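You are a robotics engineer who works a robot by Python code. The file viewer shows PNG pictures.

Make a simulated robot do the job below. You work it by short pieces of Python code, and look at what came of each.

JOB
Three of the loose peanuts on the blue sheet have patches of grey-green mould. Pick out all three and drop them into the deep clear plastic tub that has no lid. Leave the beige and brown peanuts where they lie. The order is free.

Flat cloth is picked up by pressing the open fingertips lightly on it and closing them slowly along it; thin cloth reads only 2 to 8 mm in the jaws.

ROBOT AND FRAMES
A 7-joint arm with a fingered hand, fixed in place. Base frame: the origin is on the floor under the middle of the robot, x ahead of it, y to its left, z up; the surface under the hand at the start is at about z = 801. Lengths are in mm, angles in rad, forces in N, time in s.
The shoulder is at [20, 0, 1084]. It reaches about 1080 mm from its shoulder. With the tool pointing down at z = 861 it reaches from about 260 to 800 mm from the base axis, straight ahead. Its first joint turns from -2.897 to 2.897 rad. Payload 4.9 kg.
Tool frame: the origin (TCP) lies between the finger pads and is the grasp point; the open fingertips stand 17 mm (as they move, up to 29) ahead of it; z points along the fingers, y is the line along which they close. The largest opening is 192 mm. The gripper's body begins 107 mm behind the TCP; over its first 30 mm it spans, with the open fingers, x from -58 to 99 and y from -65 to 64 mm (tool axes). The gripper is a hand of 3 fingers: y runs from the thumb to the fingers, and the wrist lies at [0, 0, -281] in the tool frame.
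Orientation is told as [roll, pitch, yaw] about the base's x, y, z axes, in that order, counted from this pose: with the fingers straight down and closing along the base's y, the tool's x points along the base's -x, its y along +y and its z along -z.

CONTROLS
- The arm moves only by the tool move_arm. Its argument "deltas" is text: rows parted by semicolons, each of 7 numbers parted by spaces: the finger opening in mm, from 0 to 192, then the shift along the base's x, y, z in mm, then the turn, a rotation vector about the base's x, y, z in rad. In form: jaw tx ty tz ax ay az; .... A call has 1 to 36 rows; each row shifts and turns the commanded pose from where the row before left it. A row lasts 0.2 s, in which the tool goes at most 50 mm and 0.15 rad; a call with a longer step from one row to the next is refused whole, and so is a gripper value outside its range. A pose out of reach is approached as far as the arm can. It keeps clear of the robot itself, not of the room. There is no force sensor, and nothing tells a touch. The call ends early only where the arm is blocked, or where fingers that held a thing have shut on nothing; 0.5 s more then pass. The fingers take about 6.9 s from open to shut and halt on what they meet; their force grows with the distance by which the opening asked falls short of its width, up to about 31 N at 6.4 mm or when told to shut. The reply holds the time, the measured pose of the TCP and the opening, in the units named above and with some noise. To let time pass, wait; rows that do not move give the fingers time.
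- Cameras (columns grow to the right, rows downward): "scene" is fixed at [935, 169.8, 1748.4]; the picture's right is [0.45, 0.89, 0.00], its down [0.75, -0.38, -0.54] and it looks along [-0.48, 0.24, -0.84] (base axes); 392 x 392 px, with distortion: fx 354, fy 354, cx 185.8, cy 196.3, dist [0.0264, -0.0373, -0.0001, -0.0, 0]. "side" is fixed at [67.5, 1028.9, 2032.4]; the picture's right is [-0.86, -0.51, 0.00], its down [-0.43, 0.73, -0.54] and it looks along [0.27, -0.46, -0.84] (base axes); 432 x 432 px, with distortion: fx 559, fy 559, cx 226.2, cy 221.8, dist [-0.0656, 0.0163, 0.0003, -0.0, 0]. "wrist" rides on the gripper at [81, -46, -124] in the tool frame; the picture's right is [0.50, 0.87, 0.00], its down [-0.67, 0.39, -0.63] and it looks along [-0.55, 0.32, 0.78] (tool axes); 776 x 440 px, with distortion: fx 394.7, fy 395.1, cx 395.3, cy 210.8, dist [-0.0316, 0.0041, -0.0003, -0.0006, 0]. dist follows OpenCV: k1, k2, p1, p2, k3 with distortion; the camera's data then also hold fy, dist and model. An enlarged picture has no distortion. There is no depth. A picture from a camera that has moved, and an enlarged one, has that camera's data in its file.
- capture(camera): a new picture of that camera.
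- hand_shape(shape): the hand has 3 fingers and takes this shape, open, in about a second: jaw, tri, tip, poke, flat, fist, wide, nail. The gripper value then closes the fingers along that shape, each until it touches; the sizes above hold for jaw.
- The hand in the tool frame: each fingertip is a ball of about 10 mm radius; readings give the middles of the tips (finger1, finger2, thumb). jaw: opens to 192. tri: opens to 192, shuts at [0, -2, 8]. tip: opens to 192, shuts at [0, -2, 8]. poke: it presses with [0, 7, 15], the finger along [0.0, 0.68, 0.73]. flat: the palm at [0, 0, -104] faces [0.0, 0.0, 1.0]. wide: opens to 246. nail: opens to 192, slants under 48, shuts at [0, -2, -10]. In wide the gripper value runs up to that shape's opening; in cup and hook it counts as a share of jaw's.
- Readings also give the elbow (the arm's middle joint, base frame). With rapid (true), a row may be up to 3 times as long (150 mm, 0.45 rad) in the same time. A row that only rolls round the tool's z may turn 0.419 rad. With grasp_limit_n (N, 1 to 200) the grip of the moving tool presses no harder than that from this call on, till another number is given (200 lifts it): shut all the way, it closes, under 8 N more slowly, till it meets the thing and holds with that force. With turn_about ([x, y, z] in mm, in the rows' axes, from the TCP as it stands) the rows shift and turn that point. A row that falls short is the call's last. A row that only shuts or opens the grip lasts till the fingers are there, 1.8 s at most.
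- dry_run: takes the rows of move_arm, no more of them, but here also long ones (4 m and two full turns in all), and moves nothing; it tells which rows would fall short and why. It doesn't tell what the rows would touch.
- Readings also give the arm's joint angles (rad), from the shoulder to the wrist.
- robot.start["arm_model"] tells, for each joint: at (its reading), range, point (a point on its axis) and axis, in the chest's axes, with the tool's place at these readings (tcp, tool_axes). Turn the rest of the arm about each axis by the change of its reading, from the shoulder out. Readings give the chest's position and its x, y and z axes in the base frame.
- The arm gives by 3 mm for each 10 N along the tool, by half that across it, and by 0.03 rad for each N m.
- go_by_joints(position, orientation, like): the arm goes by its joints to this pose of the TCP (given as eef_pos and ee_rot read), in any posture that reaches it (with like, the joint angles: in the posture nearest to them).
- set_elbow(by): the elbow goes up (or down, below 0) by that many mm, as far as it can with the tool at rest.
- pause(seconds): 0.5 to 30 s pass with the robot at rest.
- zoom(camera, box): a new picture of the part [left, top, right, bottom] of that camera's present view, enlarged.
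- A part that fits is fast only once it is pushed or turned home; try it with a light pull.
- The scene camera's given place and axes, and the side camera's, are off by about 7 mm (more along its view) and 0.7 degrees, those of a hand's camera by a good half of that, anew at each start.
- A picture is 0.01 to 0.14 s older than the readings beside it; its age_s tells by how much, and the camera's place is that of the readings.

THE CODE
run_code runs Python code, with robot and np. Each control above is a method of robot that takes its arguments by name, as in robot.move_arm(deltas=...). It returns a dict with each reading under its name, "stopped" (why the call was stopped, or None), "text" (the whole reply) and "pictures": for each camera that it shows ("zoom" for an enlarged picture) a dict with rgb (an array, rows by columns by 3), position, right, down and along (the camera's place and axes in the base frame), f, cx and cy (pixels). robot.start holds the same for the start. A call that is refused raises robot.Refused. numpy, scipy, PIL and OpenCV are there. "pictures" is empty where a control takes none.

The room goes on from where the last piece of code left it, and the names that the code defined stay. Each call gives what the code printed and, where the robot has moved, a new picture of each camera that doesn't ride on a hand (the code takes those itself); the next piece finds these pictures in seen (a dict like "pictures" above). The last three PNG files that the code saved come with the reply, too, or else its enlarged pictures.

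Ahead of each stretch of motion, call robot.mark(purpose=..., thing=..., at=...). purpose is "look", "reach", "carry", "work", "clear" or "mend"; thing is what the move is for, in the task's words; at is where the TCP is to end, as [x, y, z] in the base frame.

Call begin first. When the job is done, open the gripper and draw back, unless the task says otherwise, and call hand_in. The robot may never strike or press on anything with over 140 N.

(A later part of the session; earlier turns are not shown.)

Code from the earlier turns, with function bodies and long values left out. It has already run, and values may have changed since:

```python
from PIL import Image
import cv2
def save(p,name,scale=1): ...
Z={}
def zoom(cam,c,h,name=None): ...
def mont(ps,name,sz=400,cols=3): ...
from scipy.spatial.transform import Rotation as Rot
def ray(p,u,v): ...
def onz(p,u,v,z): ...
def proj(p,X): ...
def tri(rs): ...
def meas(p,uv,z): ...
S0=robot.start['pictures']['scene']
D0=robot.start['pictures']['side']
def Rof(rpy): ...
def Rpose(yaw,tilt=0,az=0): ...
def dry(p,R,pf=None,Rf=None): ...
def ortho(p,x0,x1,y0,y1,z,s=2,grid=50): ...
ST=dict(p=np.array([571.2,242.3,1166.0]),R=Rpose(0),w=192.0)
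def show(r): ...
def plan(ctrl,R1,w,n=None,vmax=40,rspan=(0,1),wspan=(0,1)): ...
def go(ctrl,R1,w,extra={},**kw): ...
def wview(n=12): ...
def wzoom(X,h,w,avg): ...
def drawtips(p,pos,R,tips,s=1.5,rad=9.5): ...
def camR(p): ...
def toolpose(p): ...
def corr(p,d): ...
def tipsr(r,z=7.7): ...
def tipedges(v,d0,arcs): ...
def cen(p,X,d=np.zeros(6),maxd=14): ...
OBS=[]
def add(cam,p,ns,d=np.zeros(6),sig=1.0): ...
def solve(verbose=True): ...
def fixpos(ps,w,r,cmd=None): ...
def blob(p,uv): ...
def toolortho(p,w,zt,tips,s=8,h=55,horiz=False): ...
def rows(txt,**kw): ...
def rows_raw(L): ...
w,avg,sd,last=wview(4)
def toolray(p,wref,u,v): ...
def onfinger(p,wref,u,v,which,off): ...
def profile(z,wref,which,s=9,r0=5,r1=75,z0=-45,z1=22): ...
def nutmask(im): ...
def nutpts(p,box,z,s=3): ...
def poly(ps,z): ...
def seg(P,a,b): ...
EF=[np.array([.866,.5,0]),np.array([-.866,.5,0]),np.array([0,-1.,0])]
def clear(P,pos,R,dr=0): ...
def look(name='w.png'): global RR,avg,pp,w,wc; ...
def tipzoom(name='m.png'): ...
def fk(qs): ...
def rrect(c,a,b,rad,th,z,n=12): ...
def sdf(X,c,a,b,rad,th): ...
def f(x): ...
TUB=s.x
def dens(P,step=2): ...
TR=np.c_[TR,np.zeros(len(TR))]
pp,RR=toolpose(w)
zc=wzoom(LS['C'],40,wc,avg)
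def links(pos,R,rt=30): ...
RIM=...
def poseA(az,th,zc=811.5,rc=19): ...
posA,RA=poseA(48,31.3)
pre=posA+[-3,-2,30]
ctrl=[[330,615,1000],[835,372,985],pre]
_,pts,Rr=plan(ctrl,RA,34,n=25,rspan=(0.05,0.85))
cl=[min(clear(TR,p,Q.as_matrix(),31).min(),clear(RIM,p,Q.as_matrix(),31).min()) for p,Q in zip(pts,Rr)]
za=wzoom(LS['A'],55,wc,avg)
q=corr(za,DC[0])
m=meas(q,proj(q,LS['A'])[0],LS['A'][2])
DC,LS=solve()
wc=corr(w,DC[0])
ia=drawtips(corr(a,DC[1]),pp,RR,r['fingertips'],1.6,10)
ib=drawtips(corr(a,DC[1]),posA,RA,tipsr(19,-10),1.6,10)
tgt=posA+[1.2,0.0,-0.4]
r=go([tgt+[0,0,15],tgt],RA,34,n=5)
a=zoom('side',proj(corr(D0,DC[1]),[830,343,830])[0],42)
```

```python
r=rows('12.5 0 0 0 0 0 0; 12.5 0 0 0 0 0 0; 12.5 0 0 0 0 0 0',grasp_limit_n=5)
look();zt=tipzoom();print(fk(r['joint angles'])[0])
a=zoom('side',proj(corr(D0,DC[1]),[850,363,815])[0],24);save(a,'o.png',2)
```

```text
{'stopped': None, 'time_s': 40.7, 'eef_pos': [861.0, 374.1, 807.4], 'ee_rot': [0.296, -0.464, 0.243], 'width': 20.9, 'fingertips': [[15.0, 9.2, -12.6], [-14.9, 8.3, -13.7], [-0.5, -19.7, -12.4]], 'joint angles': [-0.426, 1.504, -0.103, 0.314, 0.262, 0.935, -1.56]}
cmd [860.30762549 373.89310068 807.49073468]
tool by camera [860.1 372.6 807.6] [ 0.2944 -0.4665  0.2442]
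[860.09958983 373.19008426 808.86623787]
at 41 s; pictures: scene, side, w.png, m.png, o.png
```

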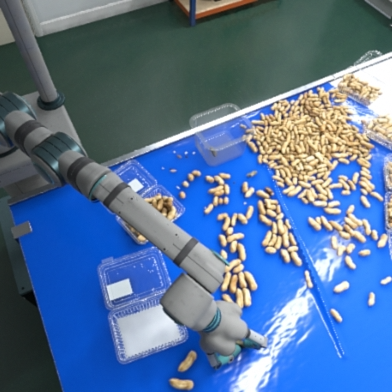

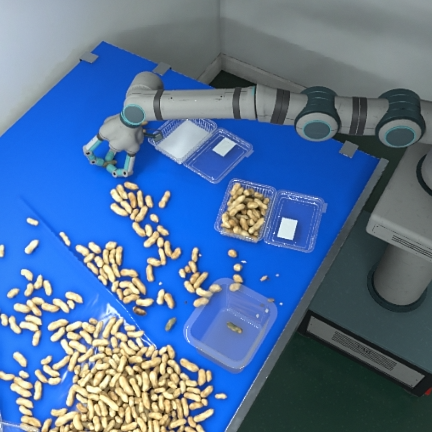

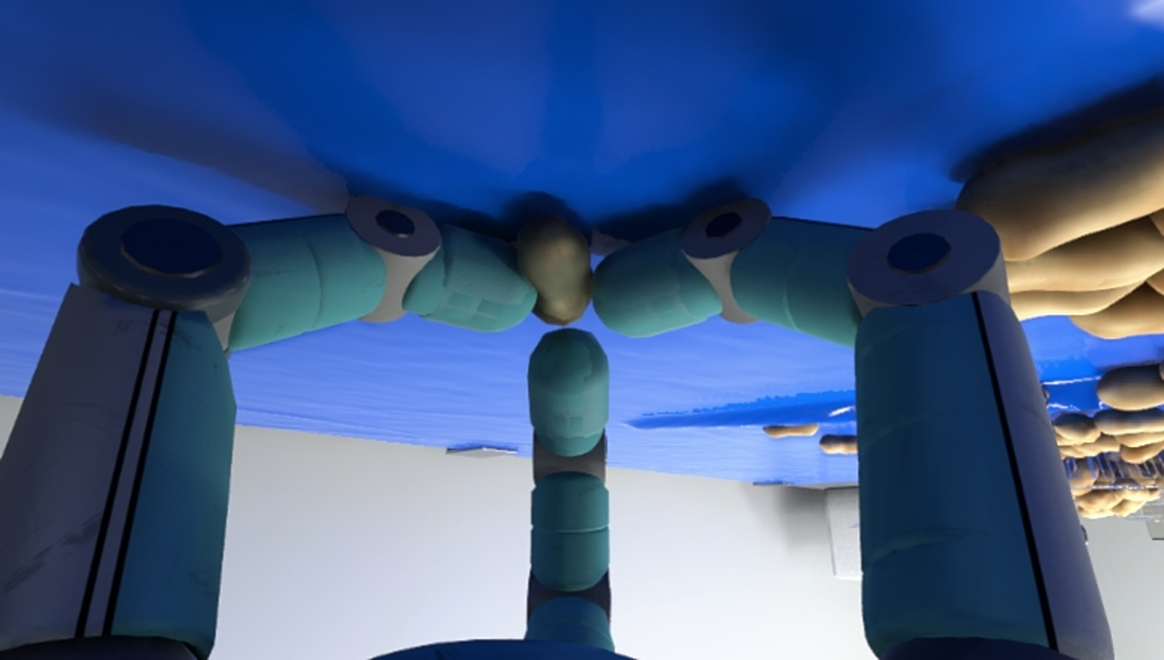

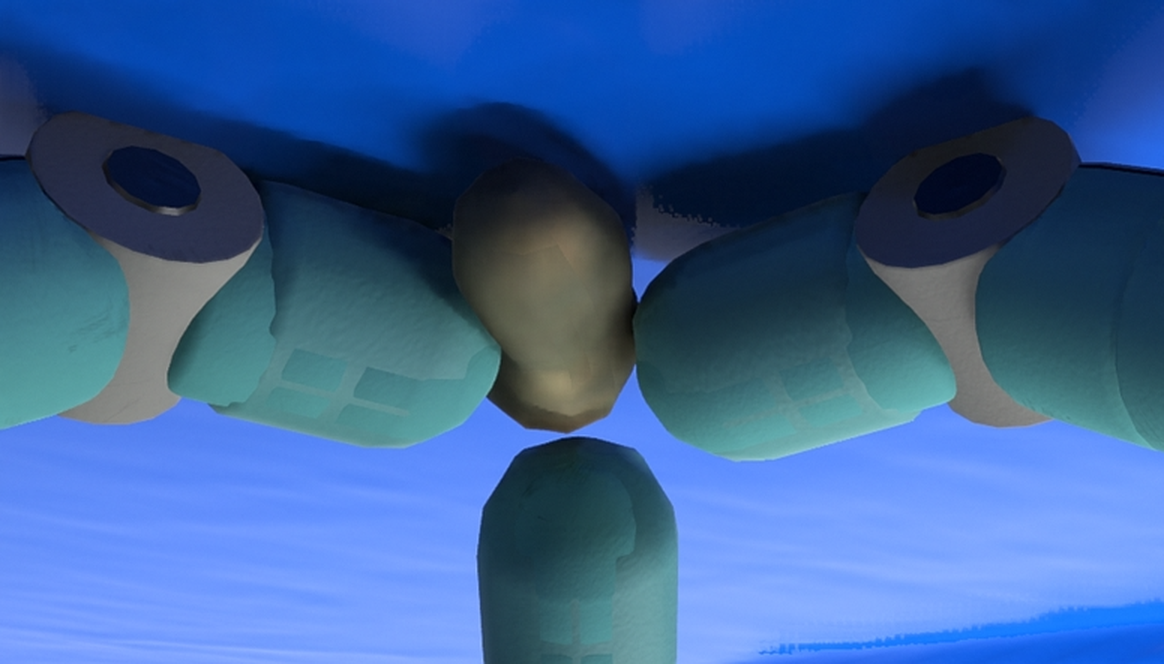

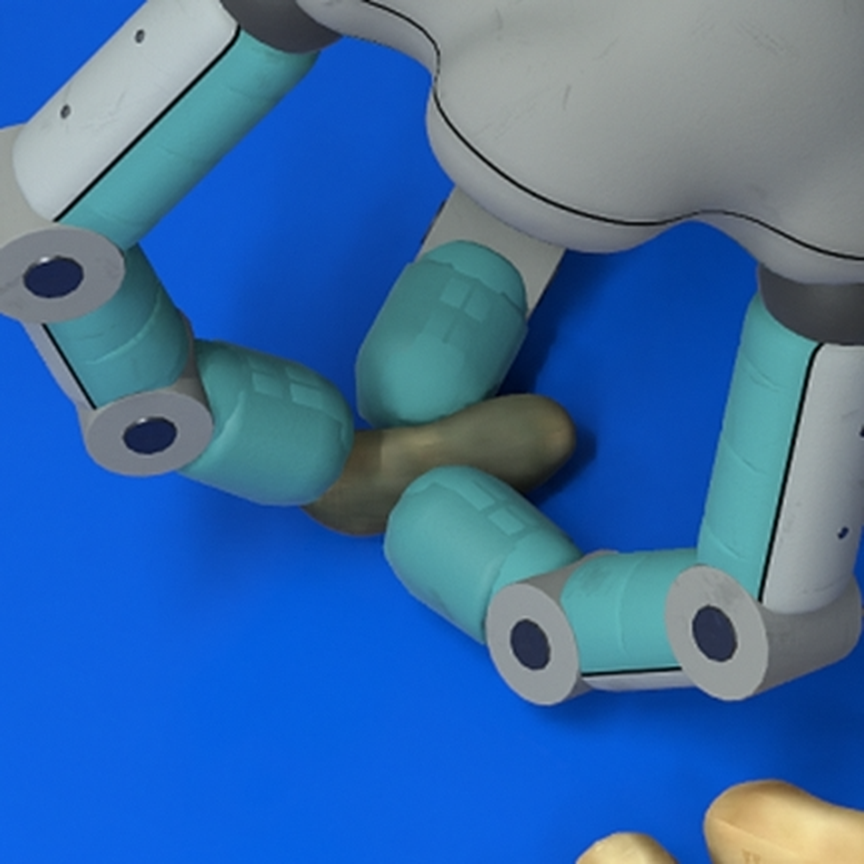

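```python
robot.mark(purpose='carry',thing='mouldy peanut',at=[300,635,925])
r=rows('; '.join(['12.5 0 0 8 0 0 0']*4))
look();zt=tipzoom();print(fk(r['joint angles'])[0])
a=zoom('side',proj(corr(D0,DC[1]),[850,363,835])[0],24);save(a,'o.png',2)
```

```text
{'stopped': None, 'time_s': 42.1, 'eef_pos': [860.4, 374.0, 838.4], 'ee_rot': [0.298, -0.467, 0.242], 'width': 19.2, 'fingertips': [[15.0, 9.2, -12.6], [-14.9, 7.9, -11.4], [0.6, -19.3, -11.0]], 'joint angles': [-0.428, 1.454, -0.101, 0.333, 0.257, 0.962, -1.552]}
cmd [860.30762549 373.89310068 839.49073468]
tool by camera [860.9 372.8 838.2] [ 0.2951 -0.4665  0.2428]
[859.92702011 375.07079345 839.43292222]
at 42 s; pictures: scene, side, w.png, m.png, o.png
```

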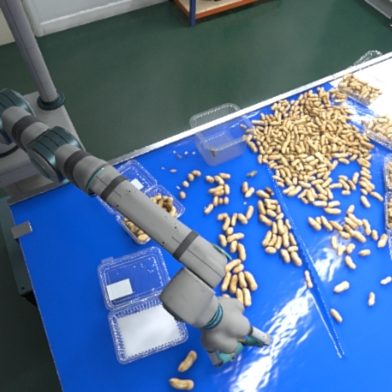

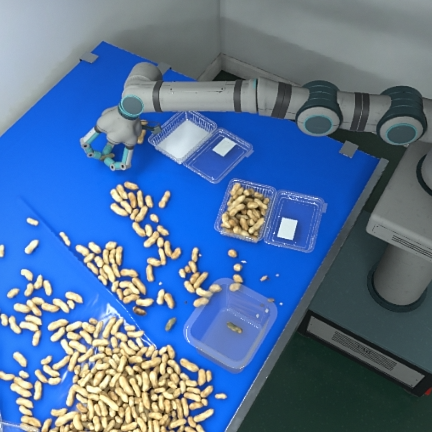

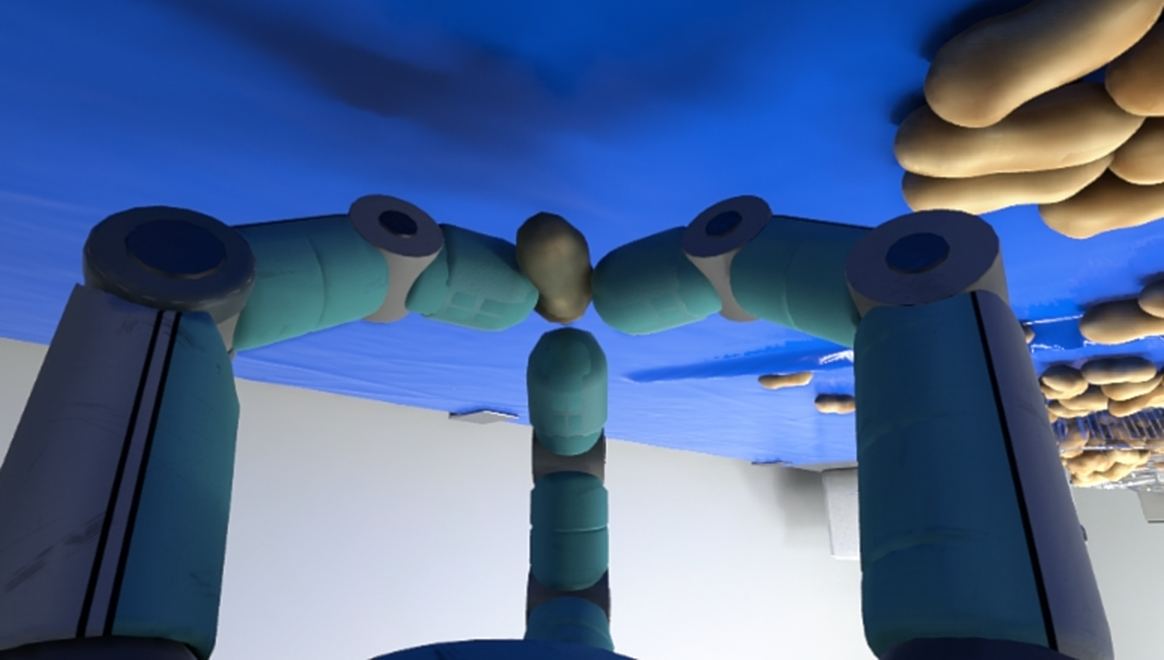

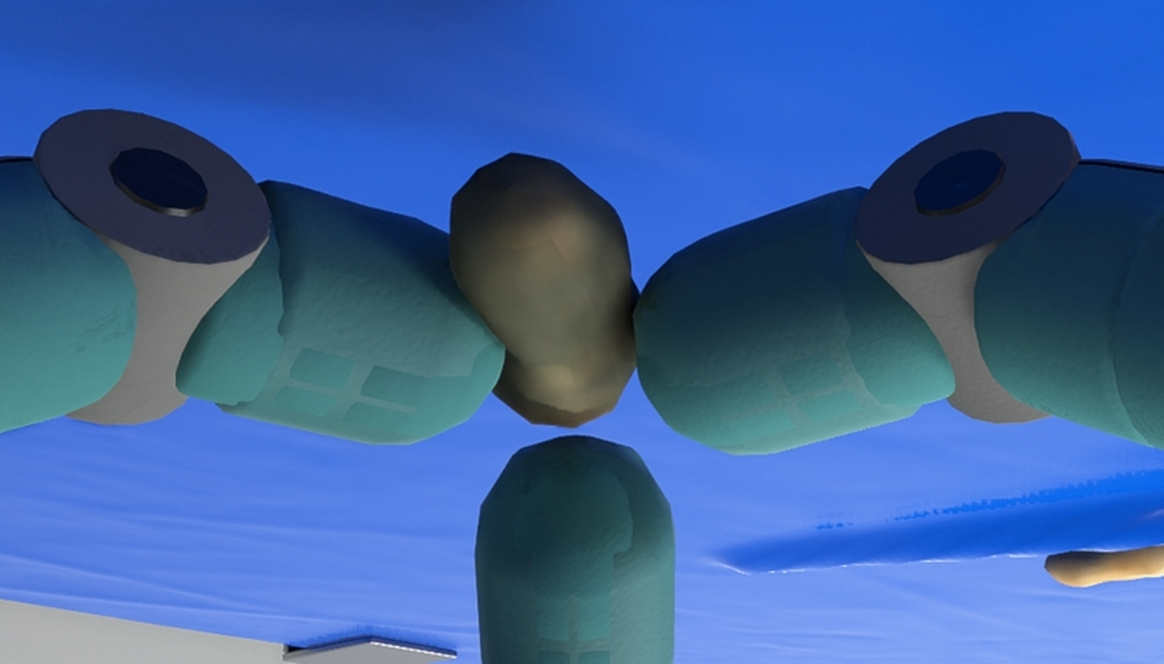

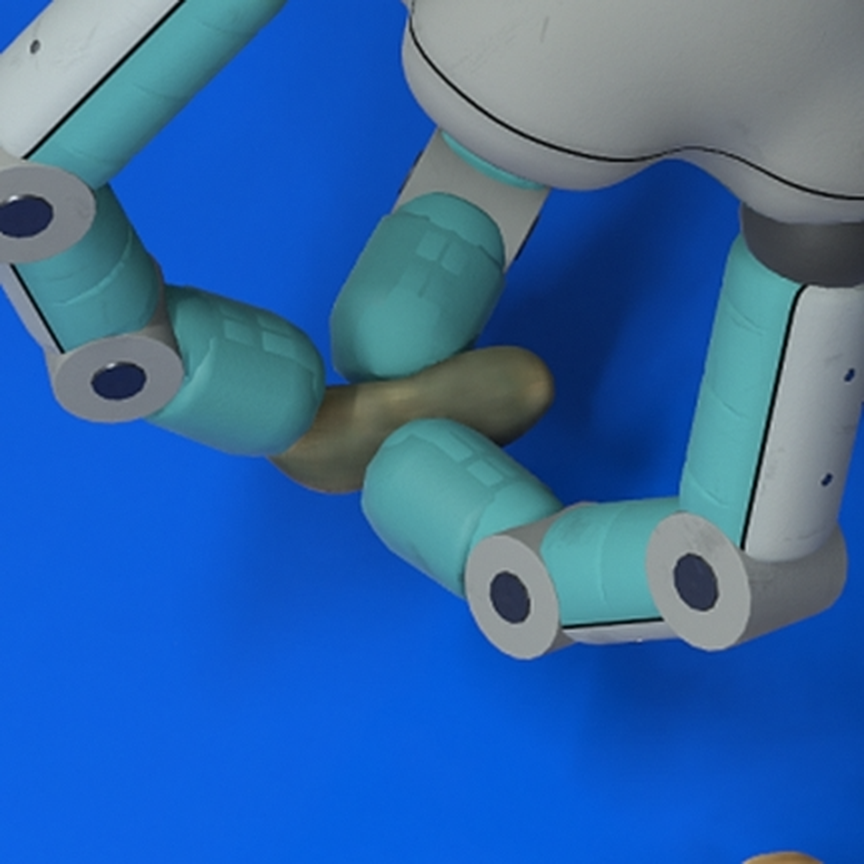

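```python
sC=corr(zoom('scene',(252,175),48),DC[2]);dC=corr(zoom('side',(170,322),56),DC[1])
box=(330,560,560,790)
NC=np.vstack([nutpts(sC,box,808.5),nutpts(dC,(400,560,560,790),808.5)])
isC=np.hypot((NC[:,0]-440)*1.5,NC[:,1]-670)<26;CP=NC[isC];NC=NC[~isC&~((NC[:,0]<365)&(NC[:,1]<690))]
print('tub bottom',[onz(corr(Z['sT'],DC[2]),u/2,v/2,801.5).round() for u,v in [(320,596),(420,554),(520,510),(262,580),(200,490)]],[onz(corr(Z['dT'],DC[1]),u/2,v/2,801.5).round() for u,v in [(270,630),(480,745)]])
WALL=np.vstack([dens(rrect(TUB[:2],57+(70-57)*t,63+(76-63)*t,18+6*t,TUB[5],801+115*t),4) for t in np.linspace(0,1,20)]+[dens(rrect(TUB[:2],*TUB[2:6],910))]);TW=np.vstack([TR,np.c_[WALL,np.zeros(len(WALL))]]);TW=TW[TW[:,0]>310]
im=np.hstack([ortho(sC,*box,808,2.8,20),ortho(dC,*box,808,2.8,20)])
for x,y,_,_ in NC: cv2.circle(im,(int((x-330)*2.8),int((790-y)*2.8)),1,(255,0,0),-1)
Image.fromarray(im).save('o.png')
box=(410,470,640,700)
Image.fromarray(np.hstack([ortho(corr(Z['sC'],DC[2]),*box,807.5,7,10),ortho(corr(Z['dC'],DC[1]),*box,807.5,7,10),ortho(corr(zc,DC[0]),*box,807.5,7,10)])).save('m.png')
Cc=np.array([440.3,669.8])
def poseC(az,th,ro,zc=811.5,rc=18):
    a=np.radians(az);R=Rot.from_rotvec(np.array([np.cos(a),np.sin(a),0])*np.radians(ro)).as_matrix()@Rpose(az-30,th,az);mid=(EF[0]+EF[2])/2*rc+[0,0,-10]
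    return np.r_[Cc,zc]-R@mid,R
for az in (92,100,106,112,118):
    for th in (15,22,28):
        for ro in (0,3):
            pos,R=poseC(az,th,ro);print(az,th,ro,'tub',clear(TW,pos,R,26),'nuts',clear(NC,pos,R,26),'C',clear(CP,pos,R,26)[:3])
```

```text
tub bottom [array([357., 586., 802.]), array([357., 634., 802.]), array([356., 684., 802.]), array([338., 568., 802.]), array([284., 568., 801.])] [array([341., 697., 802.]), array([257., 695., 802.])]
92 15 0 tub [ 0.9 44.5 84.6  1.7 47.4] nuts [35.8 12.7  0.1 77.  64.5] C [5.9 8.4 5.2]
92 15 3 tub [ 2.5 50.1 89.5  7.2 52.2] nuts [36.4 12.6 -1.3 75.8 64. ] C [6.  8.4 5.1]
92 22 0 tub [ 1.5 43.6 85.6  2.2 53.6] nuts [32.9 19.7 -2.3 65.5 51.2] C [5.8 9.7 5.2]
92 22 3 tub [ 3.  49.1 90.3  7.4 57.3] nuts [33.6 19.9 -4.1 65.1 50.8] C [6.  9.7 5.1]
92 28 0 tub [ 2.3 43.3 86.9  2.6 61.2] nuts [29.7 22.1 -4.9 54.8 40.3] C [ 5.9 10.9  5.2]
92 28 3 tub [ 3.3 48.8 91.3  7.7 64.1] nuts [30.7 22.7 -6.9 54.3 39.9] C [ 6.  11.   5.1]
100 15 0 tub [ 7.1 40.7 89.3  3.1 63.2] nuts [28.3 12.5  4.  76.4 64.3] C [4.8 8.3 5.4]
100 15 3 tub [ 8.7 46.2 93.9  9.2 67.7] nuts [29.2 12.9  1.7 75.3 64.7] C [5.  8.3 5.2]
100 22 0 tub [ 8.3 40.6 91.8  5.1 69.5] nuts [24.9 16.3  1.7 65.4 51.1] C [4.8 9.6 5.3]
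100 22 3 tub [ 9.7 45.8 93.9 11.3 73.2] nuts [25.9 16.9 -0.5 65.7 51.4] C [5.  9.6 5.1]
100 28 0 tub [ 9.5 40.6 93.9  6.3 77. ] nuts [21.  19.5 -0.2 54.6 40.1] C [ 4.8 10.9  5.2]
100 28 3 tub [10.4 45.7 93.8 12.5 79.8] nuts [22.4 19.9 -2.3 55.  40.4] C [ 5.  10.9  5.1]
106 15 0 tub [12.4 37.3 92.3  3.8 74.5] nuts [22.9  9.8  3.9 75.2 65.9] C [4.  8.6 5.2]
106 15 3 tub [14.  42.4 93.7  9.8 79. ] nuts [24.2 10.3  1.5 74.3 66.8] C [4.2 8.5 5.1]
106 22 0 tub [14.1 37.5 93.7  7.1 81.3] nuts [19.2 14.3  0.8 66.4 53. ] C [4.  9.9 5.1]
106 22 3 tub [15.3 42.4 93.7 13.2 84.9] nuts [20.5 14.7 -1.6 66.9 53.9] C [4.2 9.8 5. ]
106 28 0 tub [15.6 37.9 93.7  9.6 88.6] nuts [15.  17.9 -1.9 55.9 42.4] C [ 4.  11.1  5.1]
106 28 3 tub [16.4 42.7 93.7 15.6 91.3] nuts [16.9 18.2 -4.4 56.7 43.2] C [ 4.2 11.   4.9]
112 15 0 tub [18.4 33.4 93.3  4.8 85.6] nuts [18.   7.9  5.3 74.1 68.8] C [3.1 9.  5.1]
112 15 3 tub [19.8 38.4 93.3 10.7 89.9] nuts [19.6  8.2  3.1 73.1 70.2] C [3.3 8.9 4.9]
112 22 0 tub [20.5 34.  93.3  9.5 92.7] nuts [14.  12.9  1.8 66.3 56.5] C [ 3.1 10.3  5. ]
112 22 3 tub [21.6 38.7 93.3 15.4 96.1] nuts [15.7 13.2 -0.6 65.3 57.8] C [ 3.3 10.2  4.8]
112 28 0 tub [ 22.1  34.5  93.2  13.2 100.1] nuts [ 9.9 16.8 -1.6 58.2 46.4] C [ 3.1 11.5  4.9]
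112 28 3 tub [ 23.   39.1  93.2  19.  102.8] nuts [12.1 17.  -4.2 58.6 47.6] C [ 3.3 11.3  4.8]
118 15 0 tub [24.9 29.3 92.7  6.2 96.4] nuts [13.8  7.   4.4 73.1 72.8] C [2.1 9.7 4.5]
118 15 3 tub [ 26.2  34.   92.7  11.9 100.5] nuts [15.7  7.1  2.4 72.4 74.6] C [2.3 9.6 4.4]
118 22 0 tub [ 27.4  30.2  92.7  12.2 103.7] nuts [ 9.7 12.3  2.7 64.9 61.3] C [ 2.1 10.8  4.4]
118 22 3 tub [ 28.3  34.7  92.7  17.9 107.1] nuts [11.8 12.3  0.8 64.2 63. ] C [ 2.2 10.7  4.3]
118 28 0 tub [ 29.2  30.8  92.6  17.1 111.1] nuts [ 5.8 16.3  0.9 57.9 52.1] C [ 2.1 12.   4.3]
118 28 3 tub [ 30.1  35.2  92.6  22.7 113.7] nuts [ 8.1 16.3 -1.4 57.2 53.6] C [ 2.3 11.8  4.2]
at 42 s; pictures: o.png, m.png
```

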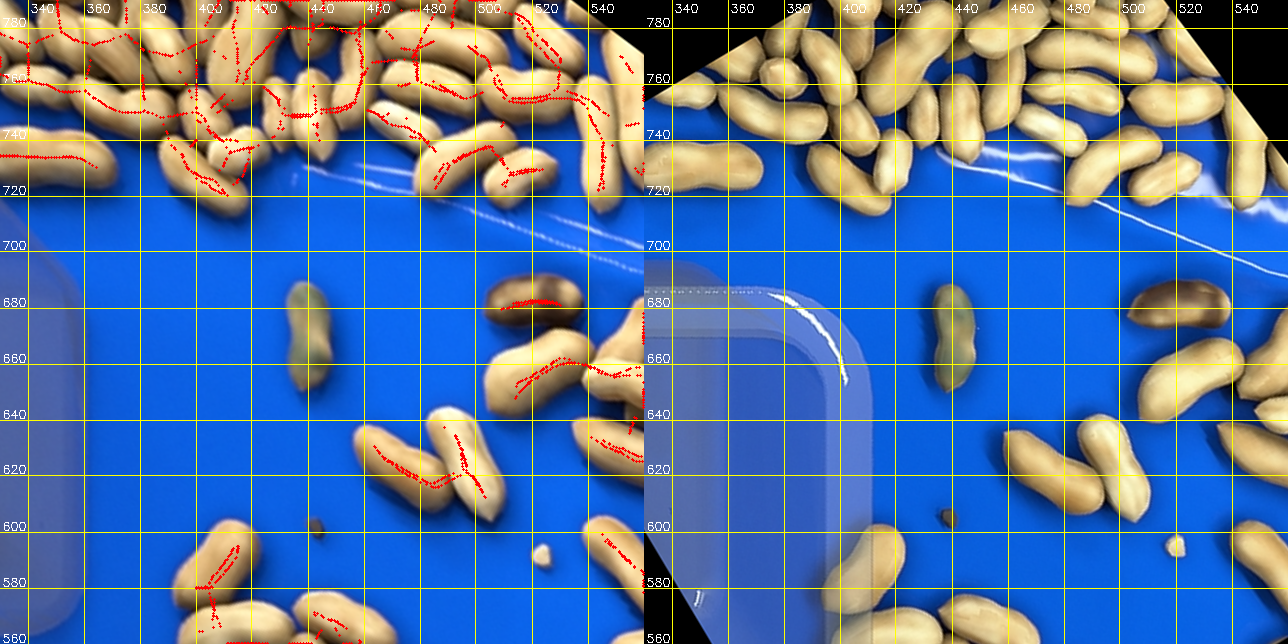

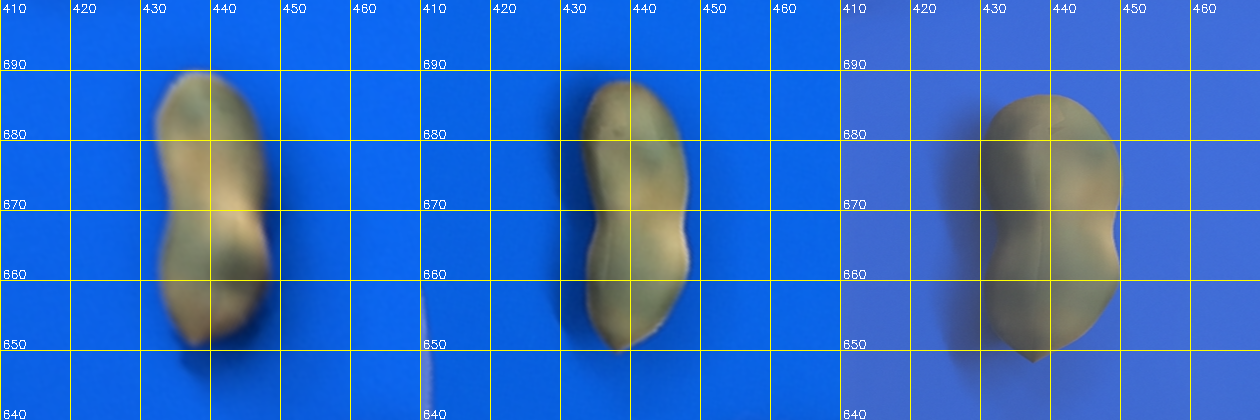

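```python
def caps(ls):
    return np.vstack([np.c_[np.linspace(a,b,12),np.full(12,801+rad),np.full(12,rad)] for a,b,rad in ls])
NC=np.vstack([caps([((464,631),(472,621),7.8),((472,621),(486,614),8),((491,636),(503,614),8),((514,650),(534,660),9.8),((512,682),(531,682),8.5),((414,594),(401,580),9),((412,719),(394,733),7.5),((418,728),(419,738),7)]),NC[NC[:,1]>725].clip(None,[1e4,1e4,1e4,9])])
Cc=np.array([440.4,668.6])
out=[]
for az in (100,103,106,109,112):
    for th in (16,19,22,25):
        for ro in (0,1.5,3):
            pos,R=poseC(az,th,ro,812.5);a,b,c=clear(TW,pos,R,25.5),clear(NC,pos,R,25.5),clear(CP,pos,R,25.5)[:3]
            if min(a.min()-3,b.min())>2.5: print(az,th,ro,'tub',a[[0,3]],'nuts',b[:3],'C',c)
```

```text
109 16 1.5 tub [16.7  8.4] nuts [19.4  9.3  3. ] C [3.5 8.1 4.7]
109 19 0 tub [16.8  7.1] nuts [17.1 11.2  2.7] C [3.3 8.8 4.7]
112 16 0 tub [19.   6.1] nuts [16.3  8.4  5.3] C [2.9 8.4 4.7]
112 16 1.5 tub [19.7  9. ] nuts [17.1  8.5  4.2] C [3.  8.3 4.5]
112 16 3 tub [20.3 11.9] nuts [17.9  8.6  3.1] C [3.2 8.3 4.4]
112 19 0 tub [19.9  8. ] nuts [14.7 10.5  3.7] C [2.9 9.  4.6]
112 19 1.5 tub [20.4 11. ] nuts [15.5 10.7  2.6] C [3.  9.  4.5]
at 42 s; pictures: none, as the robot has not moved
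```

```python
posC,RC=poseC(111,17,1.2,812.0)
mid=(EF[0]+EF[2])/2*18+[0,0,-8]
tgt=np.array([302,630,932])-RC@mid
ctrl=[[825,385,965],[335,612,1020],tgt]
_,pts,Rr=plan(ctrl,RC,12.5,n=26,rspan=(0.08,1))
cl=[min(clear(TR,p,Q.as_matrix(),20).min(),clear(RIM,p,Q.as_matrix(),20).min()) for p,Q in zip(pts,Rr)];print(np.round(cl),clear(TR,tgt,RC,28))
robot.mark(purpose='carry',thing='mouldy peanut',at=[round(float(x)) for x in tgt])
if min(cl)>12: r=go(ctrl,RC,12.5,n=26,rspan=(0.08,1))
look()
a=zoom('side',proj(corr(D0,DC[1]),[300,629,900])[0],66);b=zoom('scene',proj(corr(S0,DC[2]),[300,629,900])[0],50);mont([a,b],'m.png',650,2)
```

```text
[ 45.  47.  55.  66.  79.  88.  99. 112. 128. 143. 159. 174. 185. 176.
 149. 119.  92.  70.  56.  50.  46.  40.  36.  29.  25.  22.  21.] [30.7 38.1 14.8 94.8 91.3]
{'stopped': None, 'time_s': 47.6, 'eef_pos': [297.8, 642.2, 926.0], 'ee_rot': [0.172, -0.249, 1.388], 'width': 18.5, 'fingertips': [[14.3, 9.5, -11.9], [-13.6, 7.4, -12.3], [0.6, -19.3, -11.0]], 'joint angles': [-1.168, 0.581, 0.147, 1.258, 0.271, 0.969, -1.944]}
cmd [297.97923561 640.1808197  926.98195258]
tool by camera [297.6 641.3 922.5] [ 0.1721 -0.2471  1.3858]
at 48 s; pictures: scene, side, w.png, m.png
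```

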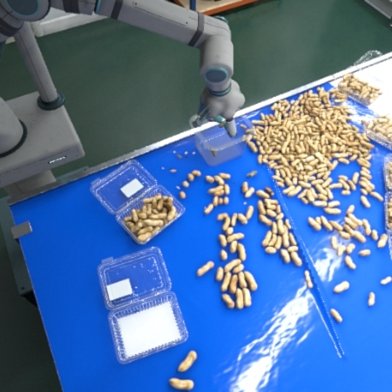

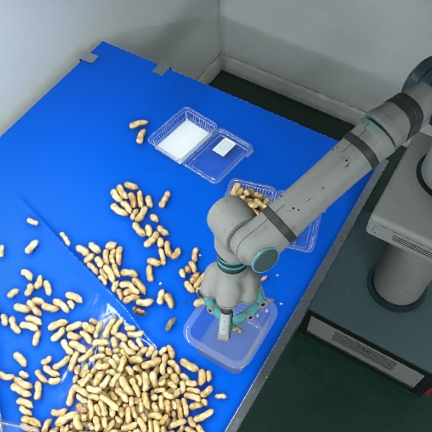

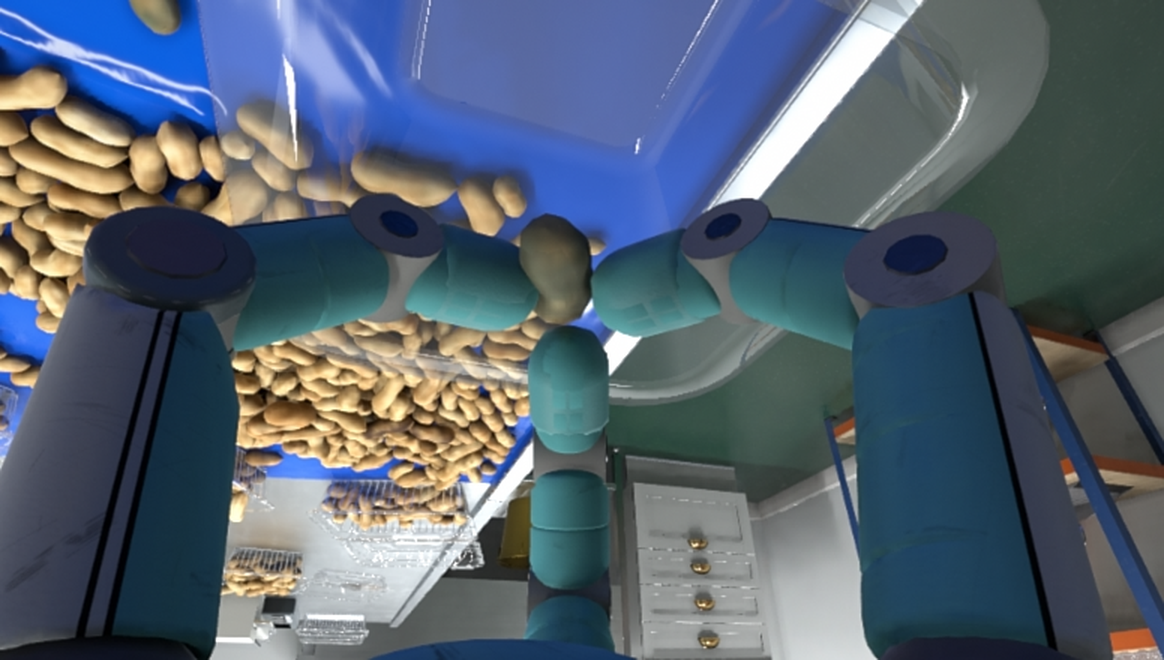

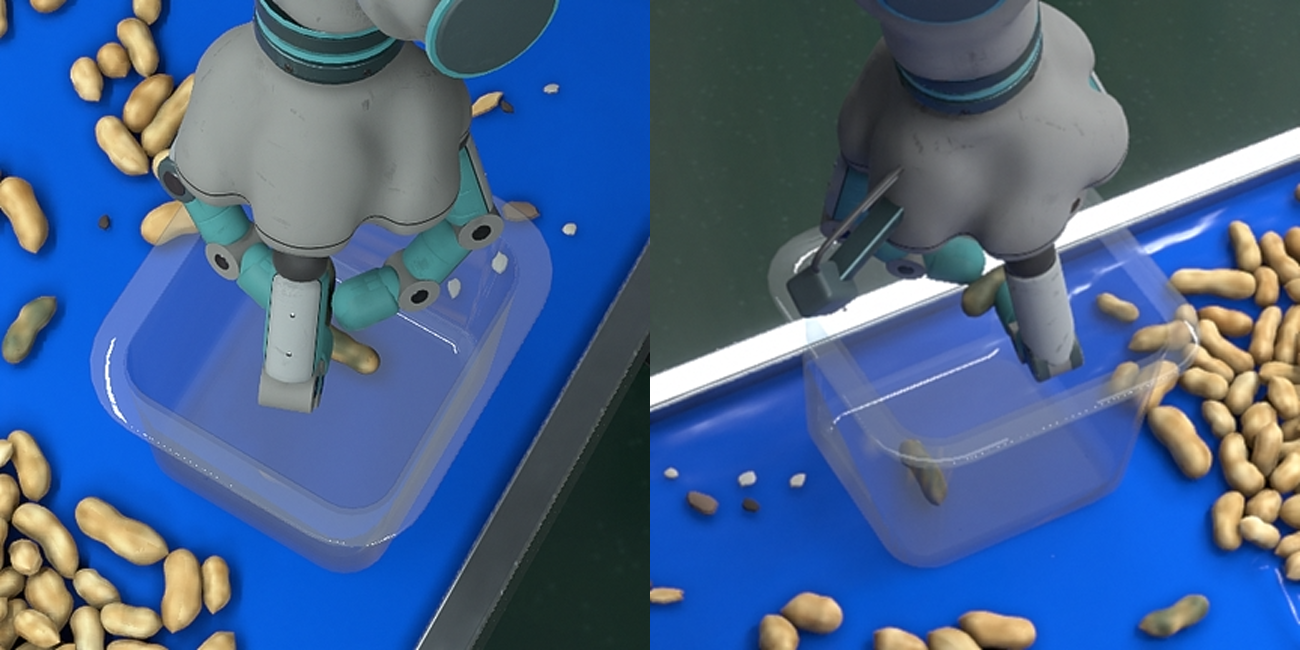

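```python
robot.mark(purpose='clear',thing='mouldy peanut',at=[round(float(x)) for x in ST['p']])
r=rows('32 0 0 0 0 0 0')
look()
im=cv2.resize(w['rgb'],None,fx=1.5,fy=1.5,interpolation=cv2.INTER_CUBIC);fixpos([w],dict(w),r);wc=corr(w,DC[0])
P=dens(rrect(TUB[:2],*TUB[2:7]));P=P[(P-wc['position'])@wc['along']>60]
for u,v in proj(wc,P)*1.5: cv2.circle(im,(int(u),int(v)),1,(255,255,0),-1)
Image.fromarray(im).save('w.png')
a=zoom('side',proj(corr(D0,DC[1]),[300,629,900])[0],66);b=zoom('scene',proj(corr(S0,DC[2]),[300,629,900])[0],50);mont([a,b],'m.png',650,2)
pre=posC+[10,0,36]
ctrl=[[310,645,985],[490,685,1010],[478,680,895],pre]
_,pts,Rr=plan(ctrl,RC,32,n=14)
print(posC);print(np.round(pts));print([float(clear(TW,p,RC,26).min()) for p in pts])
```

```text
{'stopped': None, 'time_s': 48.7, 'eef_pos': [298.1, 642.0, 926.4], 'ee_rot': [0.172, -0.249, 1.387], 'width': 31.9, 'fingertips': [[21.1, 12.5, -11.0], [-22.1, 12.6, -10.5], [-0.1, -26.1, -10.1]], 'joint angles': [-1.168, 0.579, 0.147, 1.258, 0.271, 0.969, -1.944]}
cmd [297.97923561 640.1808197  926.98195258]
tool by camera [297.8 641.1 922.8] [ 0.1723 -0.2481  1.3852]
[436.13228806 679.31237039 805.06976254]
[[298. 640. 927.]
 [299. 641. 931.]
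 [305. 642. 941.]
 [318. 645. 953.]
 [338. 650. 963.]
 [363. 656. 969.]
 [391. 663. 970.]
 [420. 669. 963.]
 [445. 675. 946.]
 [459. 678. 921.]
 [462. 679. 895.]
 [459. 680. 872.]
 [453. 680. 855.]
 [448. 679. 845.]
 [446. 679. 841.]]
[16.3, 18.7, 24.9, 34.5, 41.9, 48.8, 49.8, 47.3, 41.3, 38.1, 30.7, 22.4, 19.2, 18.9, 18.5]
at 49 s; pictures: scene, side, w.png, m.png
```

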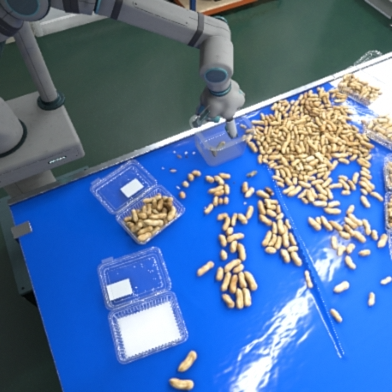

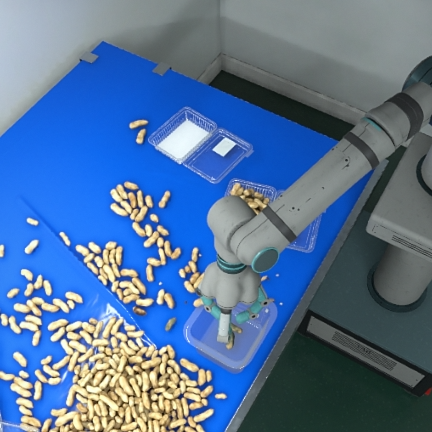

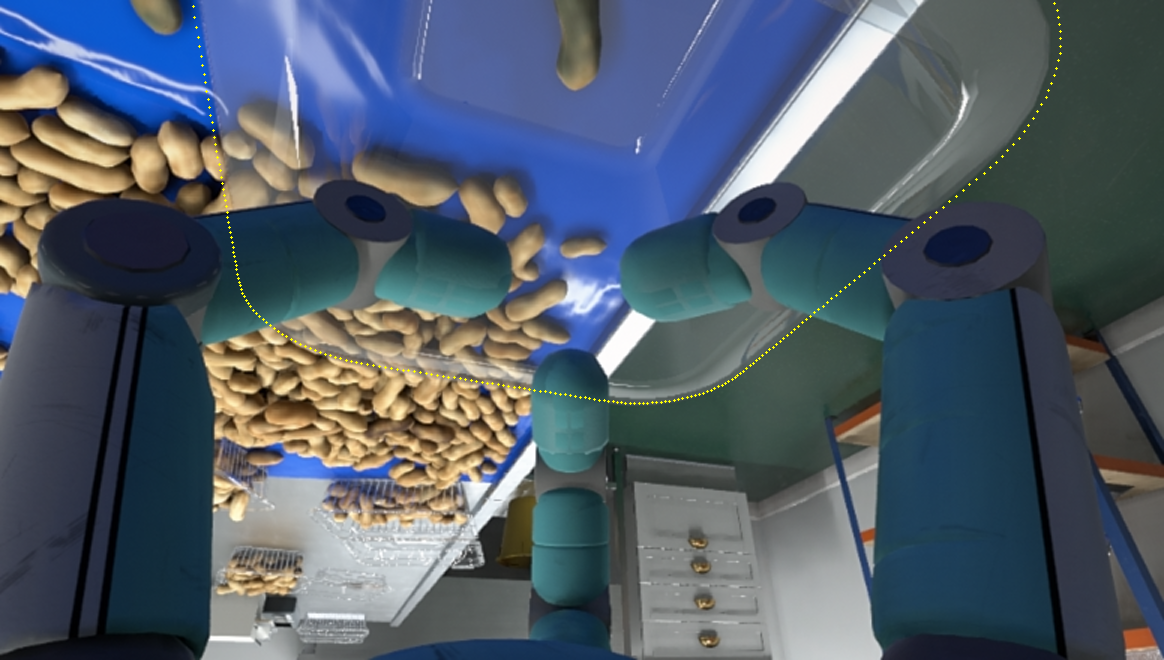

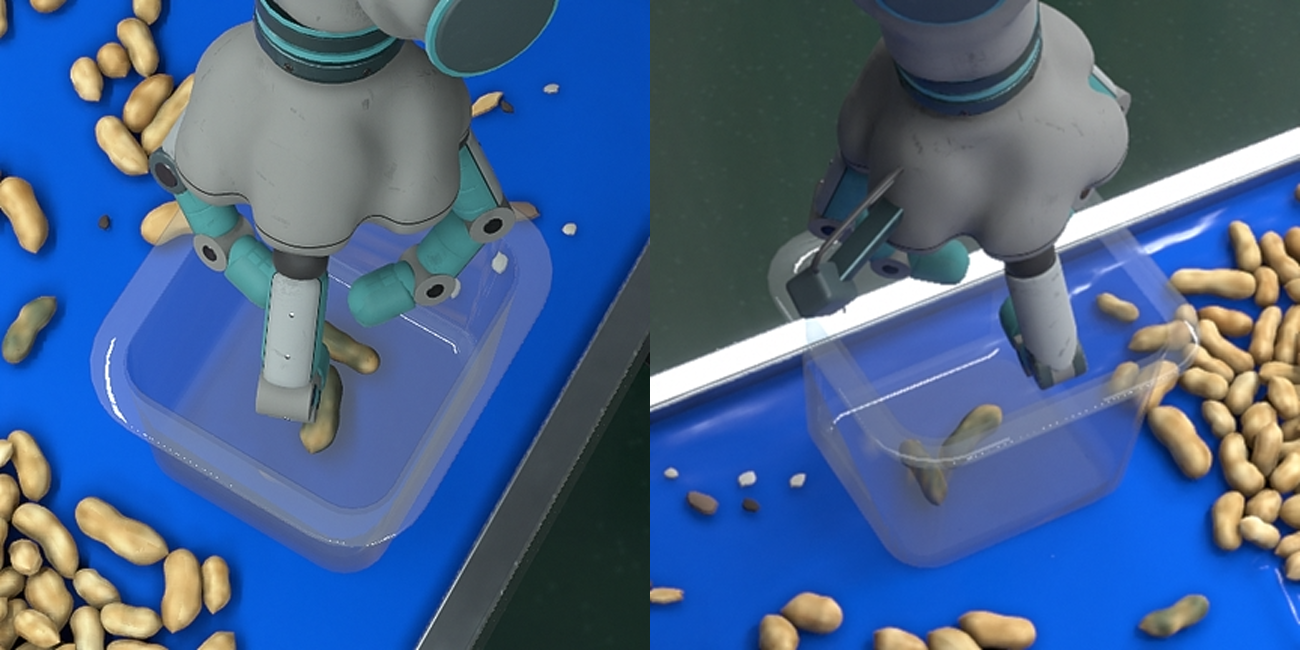

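```python
ctrl=[[312,645,975],[490,685,1000],[472,680,895],pre]
_,pts,Rr=plan(ctrl,RC,32,n=14);cl=[float(clear(TW,p,RC,26).min()) for p in pts];print(cl)
robot.mark(purpose='reach',thing='mouldy peanut',at=[round(float(x)) for x in posC])
if min(cl)>14: r=go(ctrl,RC,32,n=14)
look();print(fk(r['joint angles'])[0])
best=(np.array(r['eef_pos'])+ST['p'])/2;w['position']=w['position']+best-pp;avg['position']=w['position'];wc=corr(w,DC[0]);pp,RR=toolpose(w)
zc2=wzoom([440.4,669,807.5],60,wc,avg);q=corr(zc2,DC[0]);m=meas(q,proj(q,[440.4,669,807.5])[0],807.5);print(m)
Image.fromarray(drawtips(q,posC,RC,list(tipsr(18,-10))+list(tipsr(25.6,-10)),1.5,10)).save('m.png')
a=zoom('side',proj(corr(D0,DC[1]),[420,660,880])[0],50);b=zoom('scene',proj(corr(S0,DC[2]),[420,660,880])[0],44)
Image.fromarray(np.hstack([drawtips(corr(a,DC[1]),pp,RR,r['fingertips'],700/432,10),drawtips(corr(b,DC[2]),pp,RR,r['fingertips'],700/392,10)])).save('o.png')
```

```text
[16.3, 18.3, 23.1, 31.0, 36.3, 42.3, 42.9, 41.1, 36.3, 34.8, 27.7, 20.4, 18.2, 18.6, 18.5]
{'stopped': None, 'time_s': 52.0, 'eef_pos': [444.5, 680.2, 842.6], 'ee_rot': [0.173, -0.25, 1.384], 'width': 31.5, 'fingertips': [[21.8, 13.1, -10.4], [-22.4, 12.5, -9.8], [-0.1, -26.1, -10.1]], 'joint angles': [-1.005, 1.121, 0.037, 0.674, 0.276, 1.157, -2.065]}
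cmd [446.13228806 679.31237039 841.06976254]
tool by camera [447.4 678.8 842.5] [ 0.1727 -0.2508  1.3863]
[446.12781494 679.5063129  842.29401679]
{'c': array([439.4, 669. ]), 'ang': np.float64(91.4), 'L': np.float64(39.7), 'W': np.float64(14.5), 'uv': (np.float64(400.3073440088349), np.float64(223.83508190686544))}
at 52 s; pictures: scene, side, w.png, m.png, o.png
```

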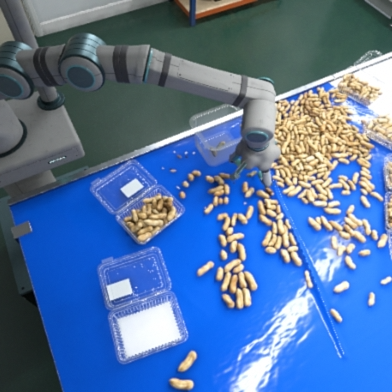

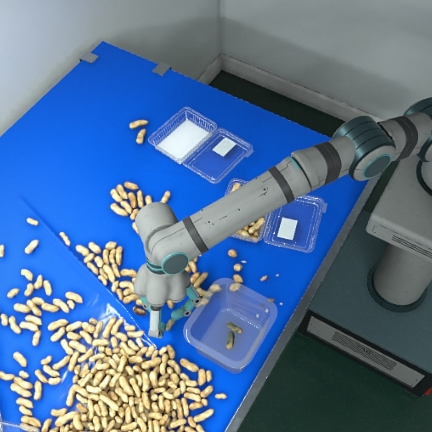

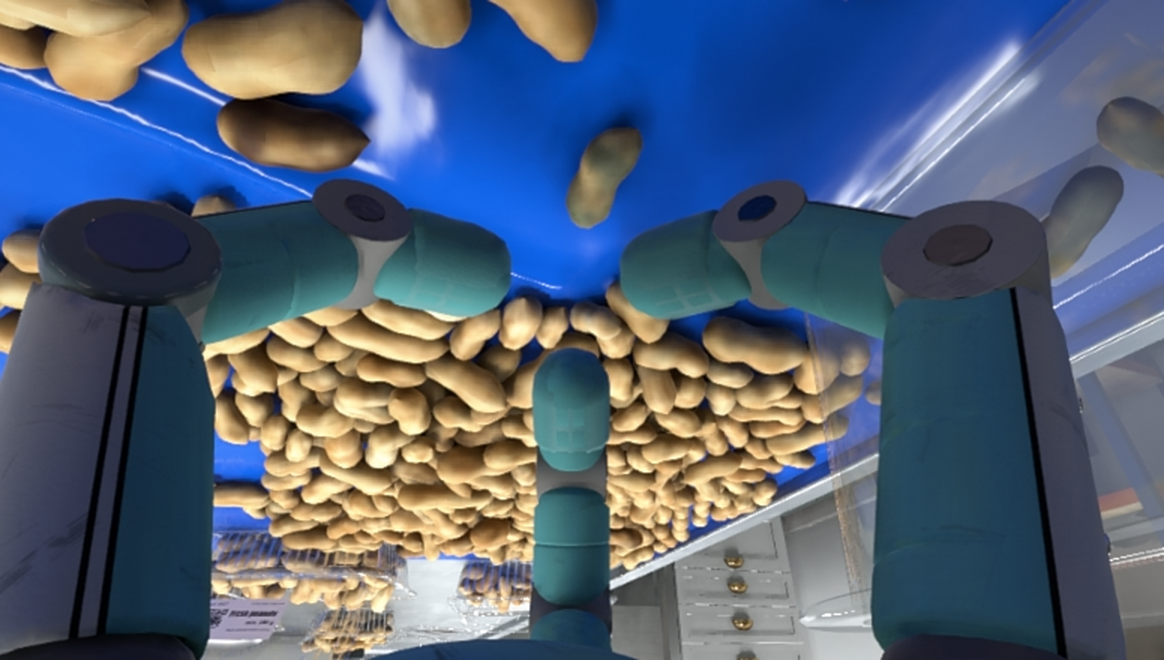

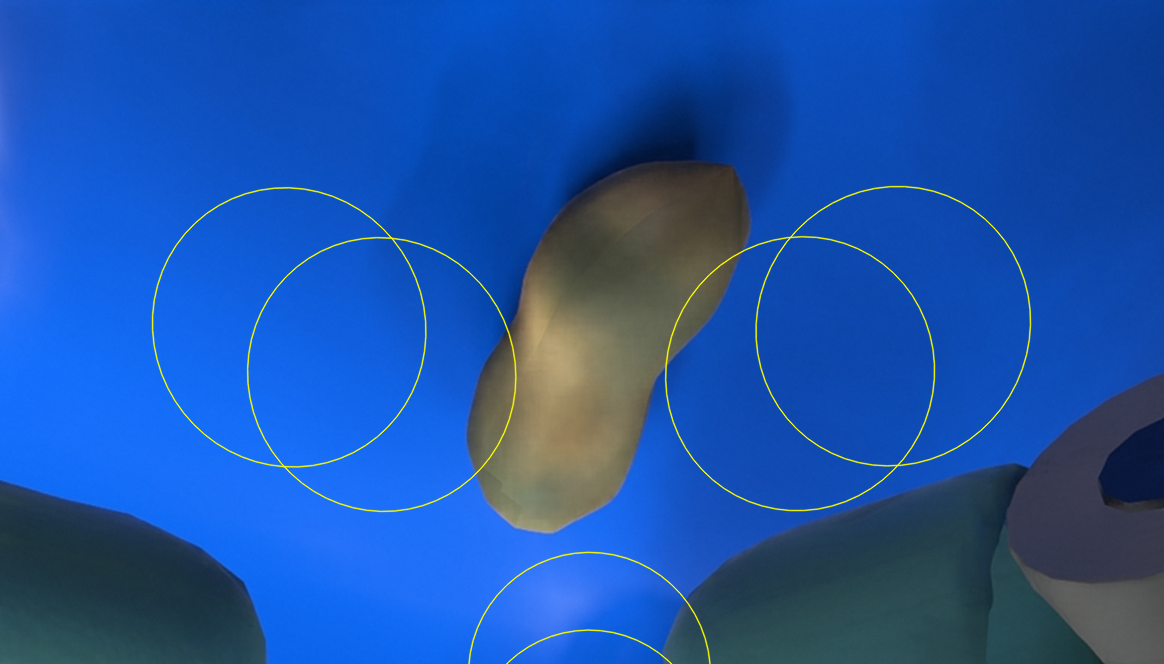

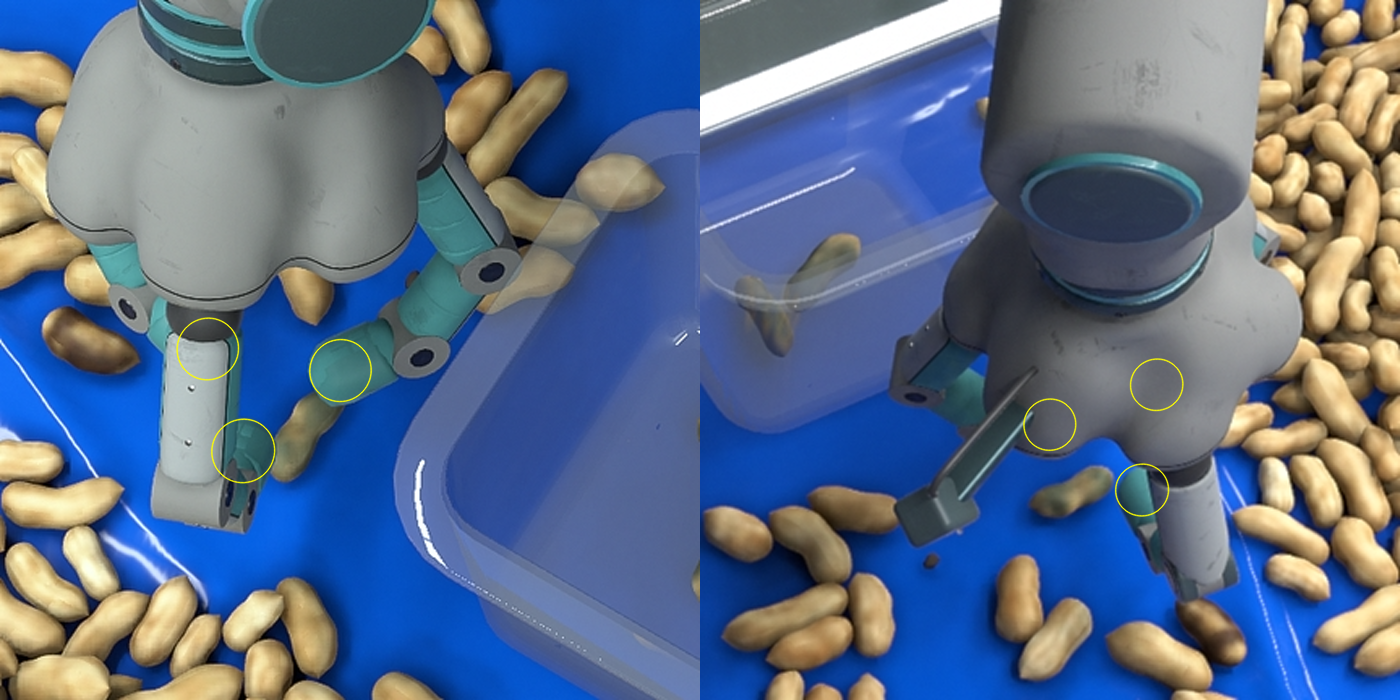

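```python
tgt=np.array([posC[0]-0.4,posC[1],802.6])
robot.mark(purpose='reach',thing='mouldy peanut',at=[round(float(x)) for x in tgt])
r=go([tgt+[0,0,27],tgt+[0,0,18],tgt],RC,32,n=6)
look();zt=tipzoom();print(fk(r['joint angles'])[0])
a=zoom('side',proj(corr(D0,DC[1]),[420,660,850])[0],44);b=zoom('scene',proj(corr(S0,DC[2]),[420,660,860])[0],44);mont([a,b],'o.png',700,2)
```

```text
{'stopped': None, 'time_s': 53.7, 'eef_pos': [437.4, 681.2, 805.8], 'ee_rot': [0.17, -0.248, 1.387], 'width': 32.1, 'fingertips': [[21.8, 13.1, -10.4], [-22.4, 12.5, -9.8], [0.3, -25.5, -10.9]], 'joint angles': [-1.018, 1.126, 0.072, 0.705, 0.281, 1.086, -2.073]}
cmd [435.73228806 679.31237039 802.6       ]
tool by camera [436.6 680.5 803.7] [ 0.1703 -0.2493  1.3885]
[435.51759407 680.12099158 804.65601684]
at 54 s; pictures: scene, side, w.png, m.png, o.png
```

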